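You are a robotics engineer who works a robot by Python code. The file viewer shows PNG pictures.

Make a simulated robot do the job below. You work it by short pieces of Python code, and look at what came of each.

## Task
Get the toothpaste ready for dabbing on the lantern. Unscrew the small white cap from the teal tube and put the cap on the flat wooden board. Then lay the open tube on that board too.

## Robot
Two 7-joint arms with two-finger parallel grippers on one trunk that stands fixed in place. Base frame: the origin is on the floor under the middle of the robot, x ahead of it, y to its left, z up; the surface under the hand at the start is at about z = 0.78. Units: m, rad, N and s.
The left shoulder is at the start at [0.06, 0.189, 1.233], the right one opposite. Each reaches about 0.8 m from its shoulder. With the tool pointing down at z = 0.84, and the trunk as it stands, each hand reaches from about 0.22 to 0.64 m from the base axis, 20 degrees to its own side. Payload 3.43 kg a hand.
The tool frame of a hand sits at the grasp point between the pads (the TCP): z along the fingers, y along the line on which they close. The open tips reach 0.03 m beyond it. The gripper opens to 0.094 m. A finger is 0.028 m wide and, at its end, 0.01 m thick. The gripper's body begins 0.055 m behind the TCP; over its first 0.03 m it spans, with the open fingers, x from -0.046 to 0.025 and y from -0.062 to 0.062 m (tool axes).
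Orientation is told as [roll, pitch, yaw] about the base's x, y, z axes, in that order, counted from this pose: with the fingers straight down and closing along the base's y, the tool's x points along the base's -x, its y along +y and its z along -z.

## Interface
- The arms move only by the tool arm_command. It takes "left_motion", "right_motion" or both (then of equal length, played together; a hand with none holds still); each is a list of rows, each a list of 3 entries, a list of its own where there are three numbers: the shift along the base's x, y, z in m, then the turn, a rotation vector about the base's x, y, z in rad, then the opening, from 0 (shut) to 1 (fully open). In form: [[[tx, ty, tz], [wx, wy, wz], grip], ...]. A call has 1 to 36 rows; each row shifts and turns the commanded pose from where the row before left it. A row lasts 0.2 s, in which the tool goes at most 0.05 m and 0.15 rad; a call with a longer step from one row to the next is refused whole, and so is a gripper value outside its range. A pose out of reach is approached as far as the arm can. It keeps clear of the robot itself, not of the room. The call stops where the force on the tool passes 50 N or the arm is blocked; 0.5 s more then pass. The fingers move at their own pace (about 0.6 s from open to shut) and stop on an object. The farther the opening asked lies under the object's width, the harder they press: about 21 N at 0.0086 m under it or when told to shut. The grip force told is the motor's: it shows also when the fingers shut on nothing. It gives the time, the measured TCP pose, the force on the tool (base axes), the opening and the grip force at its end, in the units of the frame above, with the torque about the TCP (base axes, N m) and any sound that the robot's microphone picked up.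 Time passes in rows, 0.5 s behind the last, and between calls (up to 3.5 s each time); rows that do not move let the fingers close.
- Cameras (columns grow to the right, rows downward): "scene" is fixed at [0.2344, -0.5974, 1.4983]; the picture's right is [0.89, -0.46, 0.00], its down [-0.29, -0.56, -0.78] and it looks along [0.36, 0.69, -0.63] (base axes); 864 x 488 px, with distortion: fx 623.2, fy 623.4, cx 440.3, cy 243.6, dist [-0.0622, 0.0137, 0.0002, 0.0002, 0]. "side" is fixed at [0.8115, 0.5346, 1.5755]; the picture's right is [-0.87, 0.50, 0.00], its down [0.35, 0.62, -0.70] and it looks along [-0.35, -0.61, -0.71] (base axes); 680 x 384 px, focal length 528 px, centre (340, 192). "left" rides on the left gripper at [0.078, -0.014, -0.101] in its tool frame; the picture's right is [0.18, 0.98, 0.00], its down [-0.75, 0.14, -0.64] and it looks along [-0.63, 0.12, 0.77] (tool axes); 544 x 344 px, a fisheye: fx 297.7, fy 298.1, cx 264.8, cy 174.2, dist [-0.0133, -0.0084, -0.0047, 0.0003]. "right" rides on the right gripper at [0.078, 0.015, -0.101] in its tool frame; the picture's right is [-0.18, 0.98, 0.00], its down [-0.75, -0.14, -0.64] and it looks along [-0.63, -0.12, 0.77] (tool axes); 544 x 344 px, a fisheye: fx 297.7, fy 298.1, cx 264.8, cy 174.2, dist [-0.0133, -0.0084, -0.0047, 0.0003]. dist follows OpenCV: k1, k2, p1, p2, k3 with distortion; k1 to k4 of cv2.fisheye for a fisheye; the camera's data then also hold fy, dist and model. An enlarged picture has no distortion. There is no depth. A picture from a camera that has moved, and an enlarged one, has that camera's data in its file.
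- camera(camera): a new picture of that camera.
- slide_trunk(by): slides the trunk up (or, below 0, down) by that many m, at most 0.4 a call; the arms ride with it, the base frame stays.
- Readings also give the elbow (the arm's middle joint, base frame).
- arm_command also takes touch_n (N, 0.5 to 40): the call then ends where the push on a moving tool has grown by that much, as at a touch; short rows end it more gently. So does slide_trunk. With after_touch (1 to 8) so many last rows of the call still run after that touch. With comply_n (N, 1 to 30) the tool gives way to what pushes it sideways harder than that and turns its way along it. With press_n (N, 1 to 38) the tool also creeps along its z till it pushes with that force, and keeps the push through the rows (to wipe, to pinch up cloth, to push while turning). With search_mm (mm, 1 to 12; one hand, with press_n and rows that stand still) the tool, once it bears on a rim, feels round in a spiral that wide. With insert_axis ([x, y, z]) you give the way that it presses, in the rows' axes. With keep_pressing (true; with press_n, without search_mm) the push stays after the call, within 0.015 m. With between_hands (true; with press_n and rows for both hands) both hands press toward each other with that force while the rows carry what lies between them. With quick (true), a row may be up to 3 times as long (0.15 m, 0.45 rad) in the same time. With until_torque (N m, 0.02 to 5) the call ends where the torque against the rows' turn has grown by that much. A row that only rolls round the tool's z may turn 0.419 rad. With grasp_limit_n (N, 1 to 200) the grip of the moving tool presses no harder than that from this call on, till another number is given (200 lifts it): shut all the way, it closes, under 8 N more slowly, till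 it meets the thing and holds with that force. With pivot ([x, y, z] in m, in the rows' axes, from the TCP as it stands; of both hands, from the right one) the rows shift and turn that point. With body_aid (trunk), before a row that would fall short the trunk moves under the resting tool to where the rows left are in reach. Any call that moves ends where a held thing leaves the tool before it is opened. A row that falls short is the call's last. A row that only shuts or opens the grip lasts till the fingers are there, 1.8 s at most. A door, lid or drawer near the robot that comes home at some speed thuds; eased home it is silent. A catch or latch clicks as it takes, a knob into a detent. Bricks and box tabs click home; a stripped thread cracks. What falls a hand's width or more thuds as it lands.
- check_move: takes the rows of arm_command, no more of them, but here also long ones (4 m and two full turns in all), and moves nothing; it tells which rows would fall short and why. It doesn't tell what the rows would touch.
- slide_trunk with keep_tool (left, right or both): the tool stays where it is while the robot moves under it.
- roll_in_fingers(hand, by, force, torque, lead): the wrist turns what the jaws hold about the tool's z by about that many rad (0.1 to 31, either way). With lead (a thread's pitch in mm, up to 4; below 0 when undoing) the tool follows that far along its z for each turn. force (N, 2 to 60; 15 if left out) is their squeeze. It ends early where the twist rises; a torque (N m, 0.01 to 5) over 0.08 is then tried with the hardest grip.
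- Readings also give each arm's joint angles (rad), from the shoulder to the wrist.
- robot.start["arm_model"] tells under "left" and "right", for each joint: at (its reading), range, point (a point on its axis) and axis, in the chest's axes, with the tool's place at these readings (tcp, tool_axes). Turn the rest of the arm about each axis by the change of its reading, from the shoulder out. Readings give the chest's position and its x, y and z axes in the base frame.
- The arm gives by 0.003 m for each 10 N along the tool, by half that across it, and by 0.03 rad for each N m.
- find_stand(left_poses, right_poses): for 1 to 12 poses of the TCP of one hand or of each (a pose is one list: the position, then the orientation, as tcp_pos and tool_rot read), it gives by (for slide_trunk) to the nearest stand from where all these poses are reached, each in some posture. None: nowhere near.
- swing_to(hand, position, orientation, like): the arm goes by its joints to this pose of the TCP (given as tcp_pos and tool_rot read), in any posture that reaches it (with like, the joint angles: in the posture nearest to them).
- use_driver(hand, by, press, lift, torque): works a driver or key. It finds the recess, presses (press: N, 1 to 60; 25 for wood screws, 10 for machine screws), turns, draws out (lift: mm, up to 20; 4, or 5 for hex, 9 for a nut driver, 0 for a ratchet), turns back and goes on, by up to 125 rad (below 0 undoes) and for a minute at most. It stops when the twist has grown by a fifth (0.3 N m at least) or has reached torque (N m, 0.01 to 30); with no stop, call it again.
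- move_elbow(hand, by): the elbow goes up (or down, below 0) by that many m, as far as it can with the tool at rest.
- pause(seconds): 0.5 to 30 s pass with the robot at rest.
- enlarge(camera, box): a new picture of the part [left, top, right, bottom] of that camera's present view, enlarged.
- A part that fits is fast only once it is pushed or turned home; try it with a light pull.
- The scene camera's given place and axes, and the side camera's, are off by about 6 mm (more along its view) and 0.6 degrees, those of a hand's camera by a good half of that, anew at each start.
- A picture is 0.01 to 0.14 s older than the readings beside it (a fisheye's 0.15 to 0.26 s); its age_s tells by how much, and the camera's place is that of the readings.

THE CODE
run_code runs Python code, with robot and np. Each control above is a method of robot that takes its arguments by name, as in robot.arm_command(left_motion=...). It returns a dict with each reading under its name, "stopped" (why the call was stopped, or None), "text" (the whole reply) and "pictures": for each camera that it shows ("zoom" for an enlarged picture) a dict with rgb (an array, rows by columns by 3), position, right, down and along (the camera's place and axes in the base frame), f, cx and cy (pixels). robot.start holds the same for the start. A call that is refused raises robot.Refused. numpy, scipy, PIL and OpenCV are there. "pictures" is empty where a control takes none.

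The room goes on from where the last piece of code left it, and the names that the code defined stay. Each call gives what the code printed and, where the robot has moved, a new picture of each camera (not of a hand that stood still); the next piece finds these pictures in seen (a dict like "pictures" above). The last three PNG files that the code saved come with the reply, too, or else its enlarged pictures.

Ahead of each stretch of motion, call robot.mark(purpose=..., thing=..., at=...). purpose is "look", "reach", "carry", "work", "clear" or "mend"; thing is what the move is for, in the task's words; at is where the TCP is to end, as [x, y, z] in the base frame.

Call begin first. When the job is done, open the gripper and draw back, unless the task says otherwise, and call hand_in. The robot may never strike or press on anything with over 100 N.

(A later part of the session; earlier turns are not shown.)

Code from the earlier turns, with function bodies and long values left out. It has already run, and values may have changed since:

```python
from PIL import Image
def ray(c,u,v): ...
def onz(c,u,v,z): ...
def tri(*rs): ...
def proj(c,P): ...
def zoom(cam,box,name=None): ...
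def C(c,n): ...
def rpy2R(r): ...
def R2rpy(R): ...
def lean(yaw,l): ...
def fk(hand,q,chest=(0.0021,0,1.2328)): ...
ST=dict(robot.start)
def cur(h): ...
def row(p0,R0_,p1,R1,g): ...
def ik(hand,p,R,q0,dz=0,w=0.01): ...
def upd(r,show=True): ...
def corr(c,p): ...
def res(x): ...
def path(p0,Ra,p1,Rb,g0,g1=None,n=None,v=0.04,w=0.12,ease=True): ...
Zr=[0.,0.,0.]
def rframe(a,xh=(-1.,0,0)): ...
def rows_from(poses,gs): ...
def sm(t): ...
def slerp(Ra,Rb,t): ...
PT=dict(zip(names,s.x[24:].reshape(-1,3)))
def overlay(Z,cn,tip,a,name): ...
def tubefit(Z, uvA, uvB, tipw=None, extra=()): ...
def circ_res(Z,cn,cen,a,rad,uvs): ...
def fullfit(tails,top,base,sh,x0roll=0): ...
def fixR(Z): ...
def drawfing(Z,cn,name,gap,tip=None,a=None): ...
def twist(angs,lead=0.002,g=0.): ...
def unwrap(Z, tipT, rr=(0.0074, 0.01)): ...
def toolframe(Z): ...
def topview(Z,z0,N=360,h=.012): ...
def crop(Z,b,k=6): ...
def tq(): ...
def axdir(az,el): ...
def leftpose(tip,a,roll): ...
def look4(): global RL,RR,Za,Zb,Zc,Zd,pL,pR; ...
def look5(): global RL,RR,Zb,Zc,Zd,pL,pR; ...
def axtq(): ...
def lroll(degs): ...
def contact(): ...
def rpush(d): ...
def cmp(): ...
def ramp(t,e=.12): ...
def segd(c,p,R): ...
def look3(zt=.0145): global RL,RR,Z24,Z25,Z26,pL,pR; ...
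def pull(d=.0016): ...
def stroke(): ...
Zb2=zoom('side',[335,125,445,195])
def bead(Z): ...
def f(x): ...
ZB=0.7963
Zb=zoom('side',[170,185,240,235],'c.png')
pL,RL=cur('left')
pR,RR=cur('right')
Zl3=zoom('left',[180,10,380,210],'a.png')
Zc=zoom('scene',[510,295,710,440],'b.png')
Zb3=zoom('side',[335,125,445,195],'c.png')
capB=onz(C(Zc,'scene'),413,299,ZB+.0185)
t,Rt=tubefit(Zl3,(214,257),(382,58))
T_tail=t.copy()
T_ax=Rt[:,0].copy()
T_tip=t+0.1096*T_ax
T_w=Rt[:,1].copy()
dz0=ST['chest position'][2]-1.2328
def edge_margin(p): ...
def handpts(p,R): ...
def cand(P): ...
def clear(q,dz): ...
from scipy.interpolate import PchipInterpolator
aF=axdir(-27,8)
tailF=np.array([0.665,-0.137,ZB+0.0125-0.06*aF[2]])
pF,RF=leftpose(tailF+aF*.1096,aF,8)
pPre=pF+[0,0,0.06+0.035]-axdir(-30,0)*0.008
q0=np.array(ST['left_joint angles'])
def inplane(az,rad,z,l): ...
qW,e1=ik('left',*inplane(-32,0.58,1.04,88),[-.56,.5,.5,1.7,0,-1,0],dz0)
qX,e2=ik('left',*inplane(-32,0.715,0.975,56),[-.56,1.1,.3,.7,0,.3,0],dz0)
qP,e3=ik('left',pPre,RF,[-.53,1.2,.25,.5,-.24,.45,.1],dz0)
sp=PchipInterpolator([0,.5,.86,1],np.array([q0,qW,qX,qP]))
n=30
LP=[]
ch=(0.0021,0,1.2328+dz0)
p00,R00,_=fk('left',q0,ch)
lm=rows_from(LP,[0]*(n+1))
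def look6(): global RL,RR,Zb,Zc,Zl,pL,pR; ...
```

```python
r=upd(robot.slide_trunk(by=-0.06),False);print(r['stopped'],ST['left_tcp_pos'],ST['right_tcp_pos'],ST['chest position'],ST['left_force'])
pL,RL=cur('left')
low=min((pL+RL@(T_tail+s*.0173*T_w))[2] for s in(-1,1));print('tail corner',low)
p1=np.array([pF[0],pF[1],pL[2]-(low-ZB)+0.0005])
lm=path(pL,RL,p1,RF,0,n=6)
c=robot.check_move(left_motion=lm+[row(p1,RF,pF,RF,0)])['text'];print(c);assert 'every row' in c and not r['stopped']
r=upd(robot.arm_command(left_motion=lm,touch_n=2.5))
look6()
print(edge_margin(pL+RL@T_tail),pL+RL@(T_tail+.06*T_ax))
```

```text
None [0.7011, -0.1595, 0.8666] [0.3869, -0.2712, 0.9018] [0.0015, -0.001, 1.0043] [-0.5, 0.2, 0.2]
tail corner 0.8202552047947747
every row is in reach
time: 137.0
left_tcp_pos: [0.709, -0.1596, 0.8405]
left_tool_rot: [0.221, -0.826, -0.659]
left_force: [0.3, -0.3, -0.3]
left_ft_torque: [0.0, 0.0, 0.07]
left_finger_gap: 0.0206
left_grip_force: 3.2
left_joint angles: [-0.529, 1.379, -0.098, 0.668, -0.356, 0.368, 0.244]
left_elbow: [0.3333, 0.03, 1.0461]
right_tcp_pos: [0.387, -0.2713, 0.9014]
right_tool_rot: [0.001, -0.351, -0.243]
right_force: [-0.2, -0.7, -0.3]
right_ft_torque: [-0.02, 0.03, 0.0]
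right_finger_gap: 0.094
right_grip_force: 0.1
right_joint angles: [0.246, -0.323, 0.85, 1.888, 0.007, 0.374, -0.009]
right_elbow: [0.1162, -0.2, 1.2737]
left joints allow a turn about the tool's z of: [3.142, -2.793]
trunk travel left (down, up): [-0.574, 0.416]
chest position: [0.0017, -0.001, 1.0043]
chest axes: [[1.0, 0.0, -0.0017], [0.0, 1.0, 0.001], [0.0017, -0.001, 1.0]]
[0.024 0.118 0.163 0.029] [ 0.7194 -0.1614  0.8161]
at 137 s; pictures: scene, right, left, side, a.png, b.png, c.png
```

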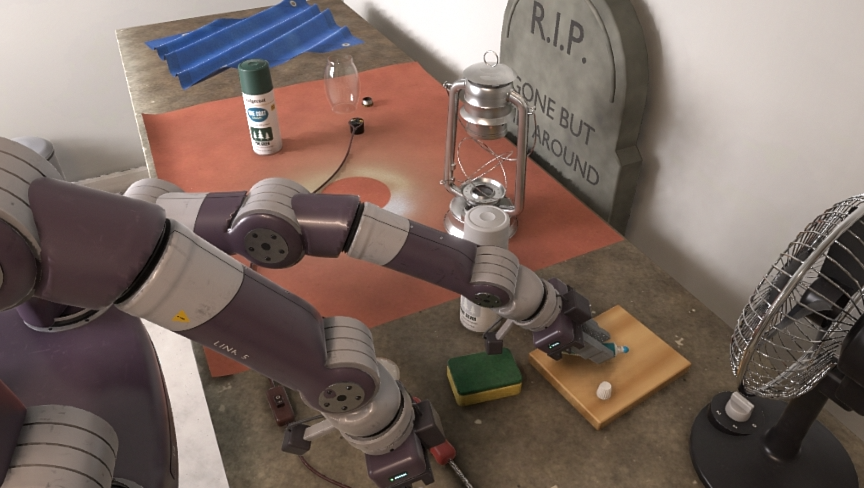

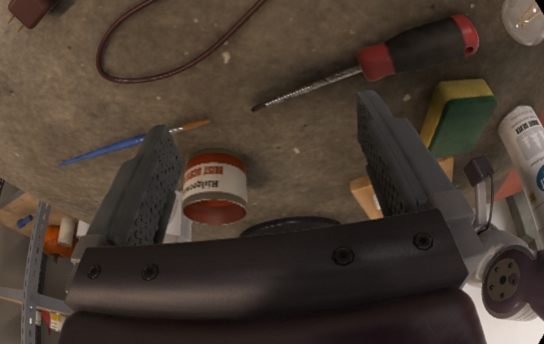

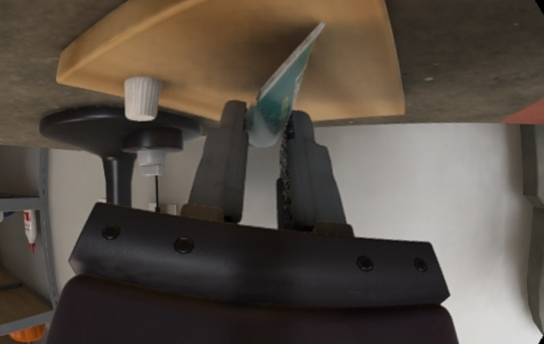

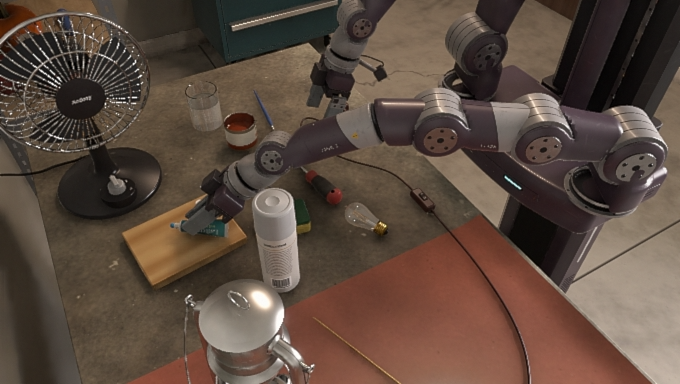

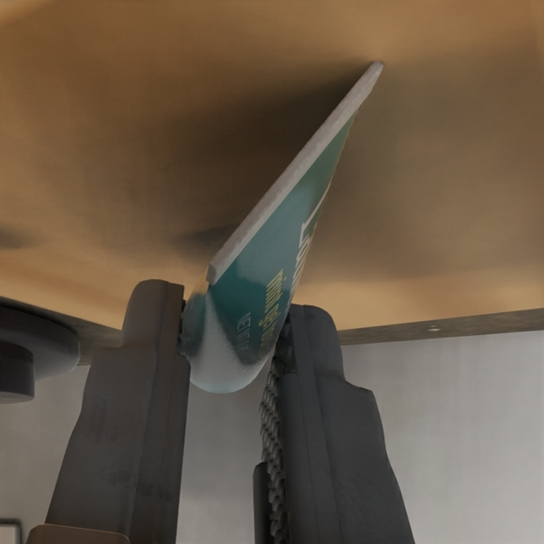

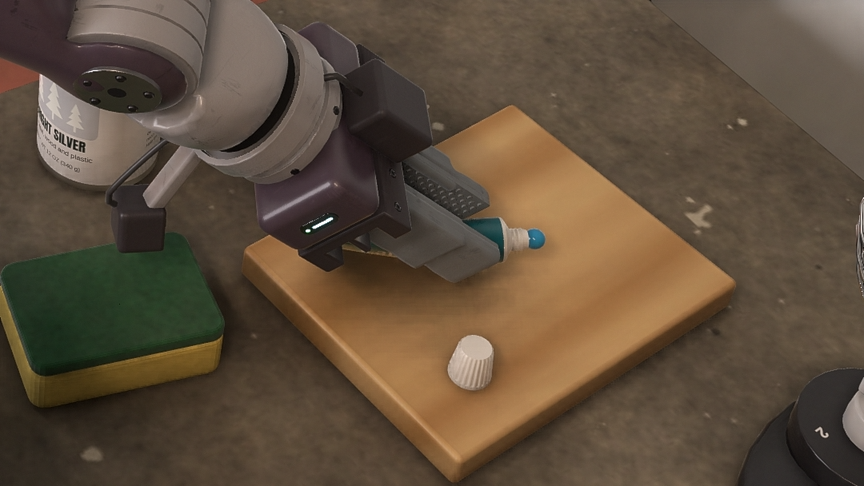

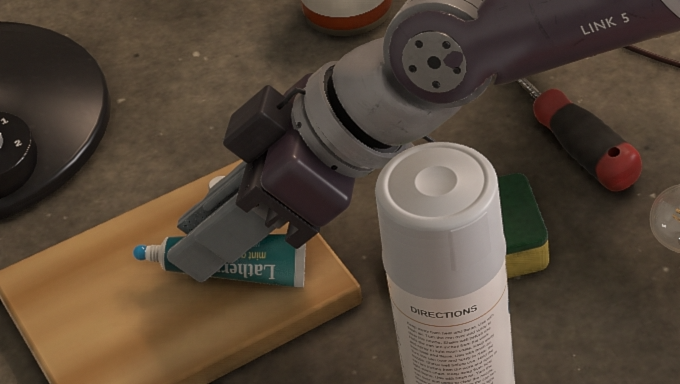

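```python
r=upd(robot.arm_command(left_motion=[[[0.,0.,-d],Zr,0.] for d in(.0015,.002,.002,.0015)],touch_n=2.5),False)
print(r['stopped'],ST['left_tcp_pos'],ST['left_force'],ST['left_finger_gap'])
robot.mark(purpose='clear',thing='open tube',at=list(map(float,ST['left_tcp_pos'])))
r=upd(robot.arm_command(left_motion=[[Zr,Zr,g] for g in(.25,.29,.34,.42,.54)]))
look6()
```

```text
None [0.7073, -0.1604, 0.835] [0.2, -0.6, -0.1] 0.0206
time: 140.2
left_tcp_pos: [0.7074, -0.1586, 0.8356]
left_tool_rot: [0.225, -0.824, -0.66]
left_force: [0.3, -0.3, 1.2]
left_mean force: [-0.19, -0.05, 0.01]
left_ft_torque: [0.01, 0.02, -0.03]
left_finger_gap: 0.0513
left_grip_force: 0.1
left_joint angles: [-0.529, 1.381, -0.089, 0.672, -0.368, 0.358, 0.257]
left_elbow: [0.3359, 0.0286, 1.0422]
right_tcp_pos: [0.3871, -0.2713, 0.9013]
right_tool_rot: [0.001, -0.351, -0.243]
right_force: [0.1, -0.5, 0.5]
right_mean force: [0.09, -0.05, 0.0]
right_ft_torque: [-0.02, -0.01, 0.0]
right_finger_gap: 0.094
right_grip_force: 0.0
right_joint angles: [0.246, -0.323, 0.85, 1.888, 0.007, 0.374, -0.009]
right_elbow: [0.1162, -0.2, 1.2737]
left joints allow a turn about the tool's z of: [3.142, -2.793]
trunk travel left (down, up): [-0.574, 0.416]
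chest position: [0.0017, -0.0011, 1.0043]
chest axes: [[1.0, 0.0, -0.0017], [0.0, 1.0, 0.0011], [0.0017, -0.0011, 1.0]]
at 140 s; pictures: scene, left, side, a.png, b.png, c.png
```

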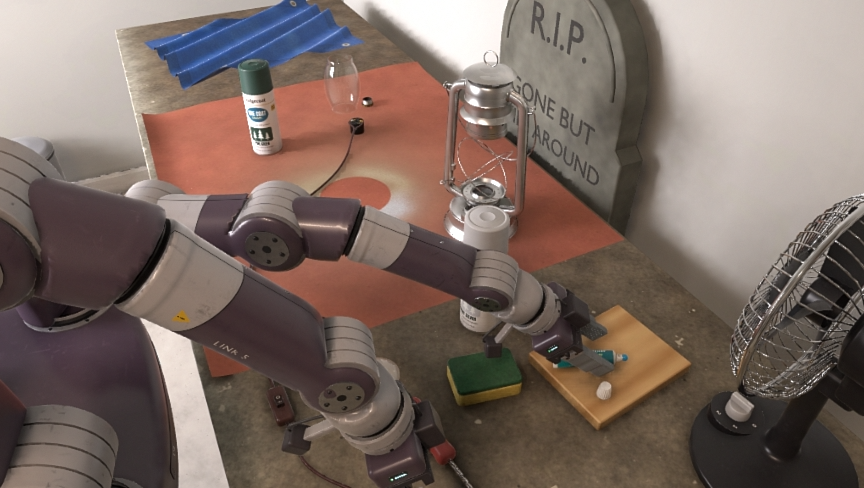

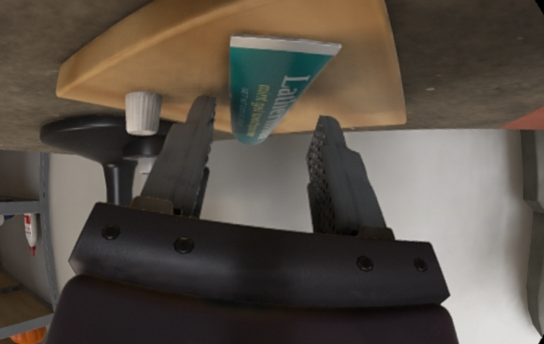

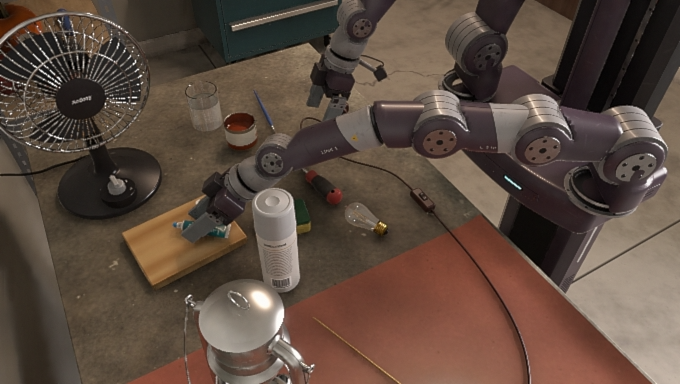

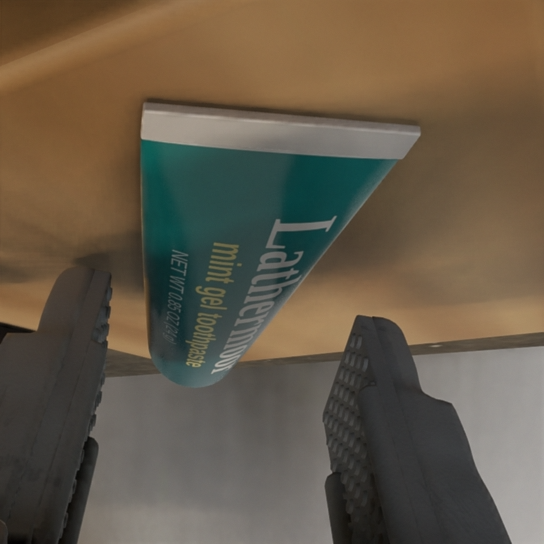

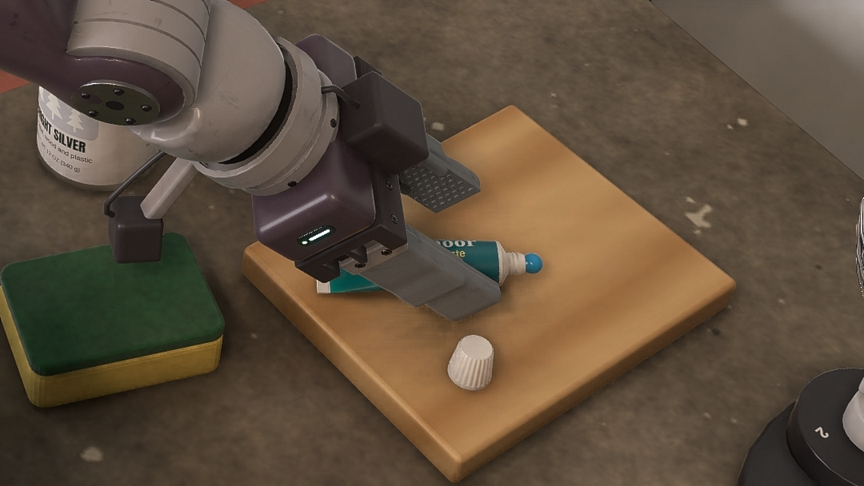

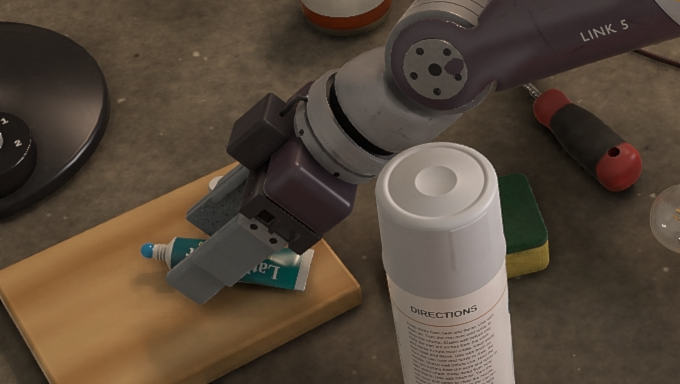

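```python
pE,RE=inplane(-30,0.55,1.05,22)
robot.mark(purpose='clear',thing='open tube',at=list(map(float,pE)))
r=upd(robot.slide_trunk(by=0.2),False);print(r['stopped'],ST['left_tcp_pos'],ST['left_force'])
pL,RL=cur('left');assert pL[2]>1.0
lm=path(pL,RL,pE,RE,0.54,1,n=8)
print([round(cand(handpts(pL+(pE-pL)*s,slerp(RL,RE,s))),3) for s in np.linspace(0,1,5)])
c=robot.check_move(left_motion=lm)['text'];print(c);assert 'every row' in c
r=upd(robot.arm_command(left_motion=lm))
Zc=zoom('scene',[510,295,710,440],'a.png')
Zb=zoom('side',[110,180,310,300],'b.png')
Zx=zoom('side',[280,180,520,370],'c.png')
```

```text
None [0.7068, -0.1597, 1.0327] [0.0, -0.1, -0.9]
[np.float64(0.073), np.float64(0.091), np.float64(0.093), np.float64(0.102), np.float64(0.12)]
every row is in reach
time: 145.2
left_tcp_pos: [0.5339, -0.0873, 1.054]
left_tool_rot: [0.001, -0.395, -0.521]
left_force: [-0.7, -0.7, -0.4]
left_ft_torque: [-0.01, 0.0, 0.04]
left_finger_gap: 0.094
left_grip_force: 0.1
left_joint angles: [-0.527, 0.798, -0.049, 1.581, -0.01, 0.415, 0.017]
left_elbow: [0.2733, 0.0618, 1.4058]
right_tcp_pos: [0.3881, -0.2703, 1.0992]
right_tool_rot: [0.002, -0.353, -0.243]
right_force: [0.9, -0.4, -0.6]
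right_ft_torque: [0.01, 0.02, -0.03]
right_finger_gap: 0.094
right_grip_force: 0.1
right_joint angles: [0.246, -0.307, 0.82, 1.902, 0.005, 0.374, -0.007]
right_elbow: [0.1173, -0.2014, 1.4729]
left joints allow a turn about the tool's z of: [2.967, -2.967]
trunk travel left (down, up): [-0.774, 0.216]
chest position: [0.0012, -0.0015, 1.2015]
chest axes: [[1.0, 0.0, -0.0015], [0.0, 1.0, 0.0008], [0.0015, -0.0008, 1.0]]
at 145 s; pictures: scene, right, left, side, a.png, b.png, c.png
```

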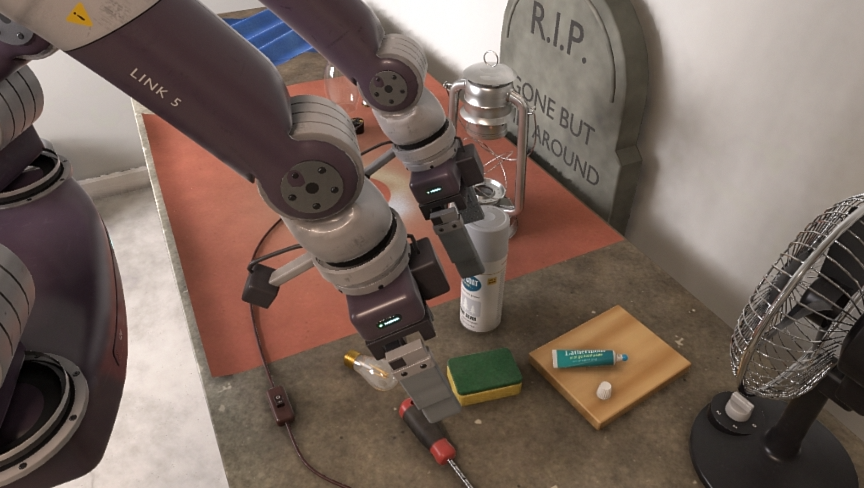

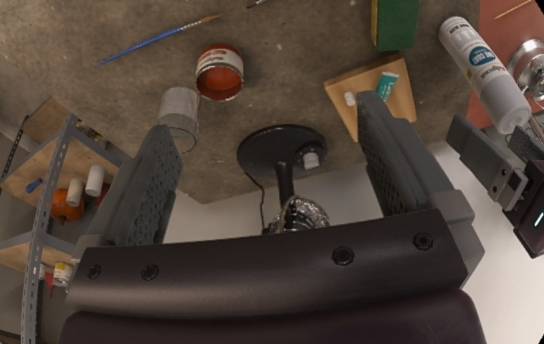

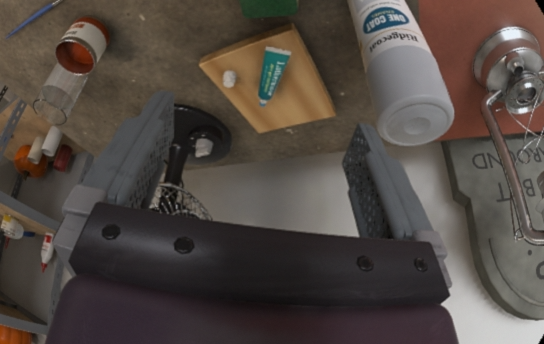

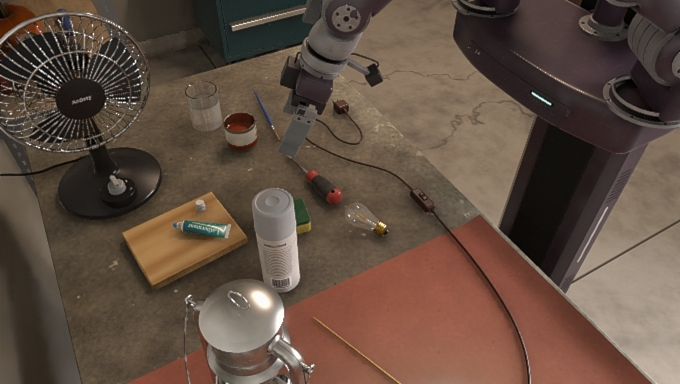

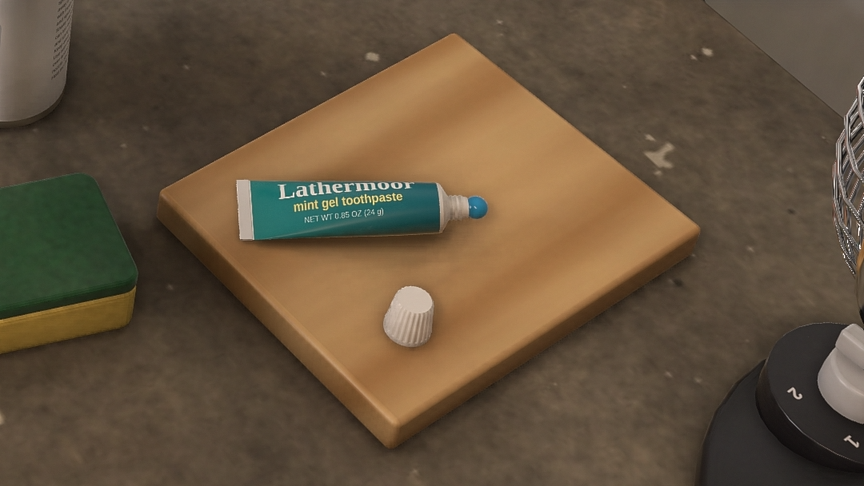

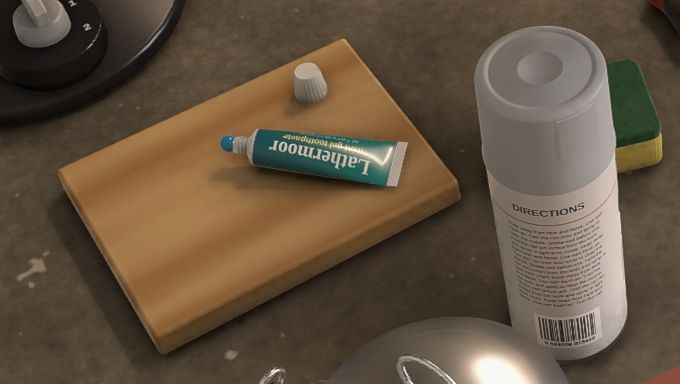

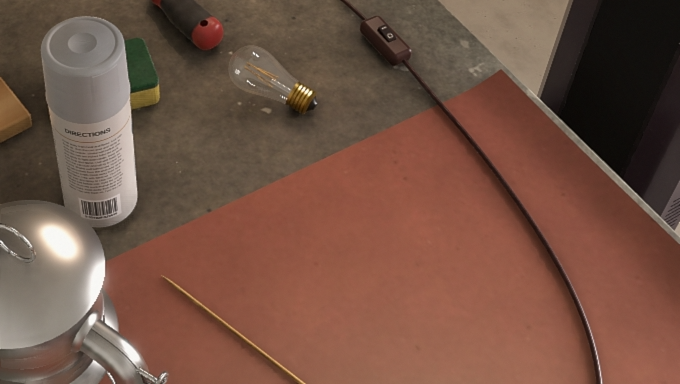

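Request:
hand_in()

```text
Handed in.
```

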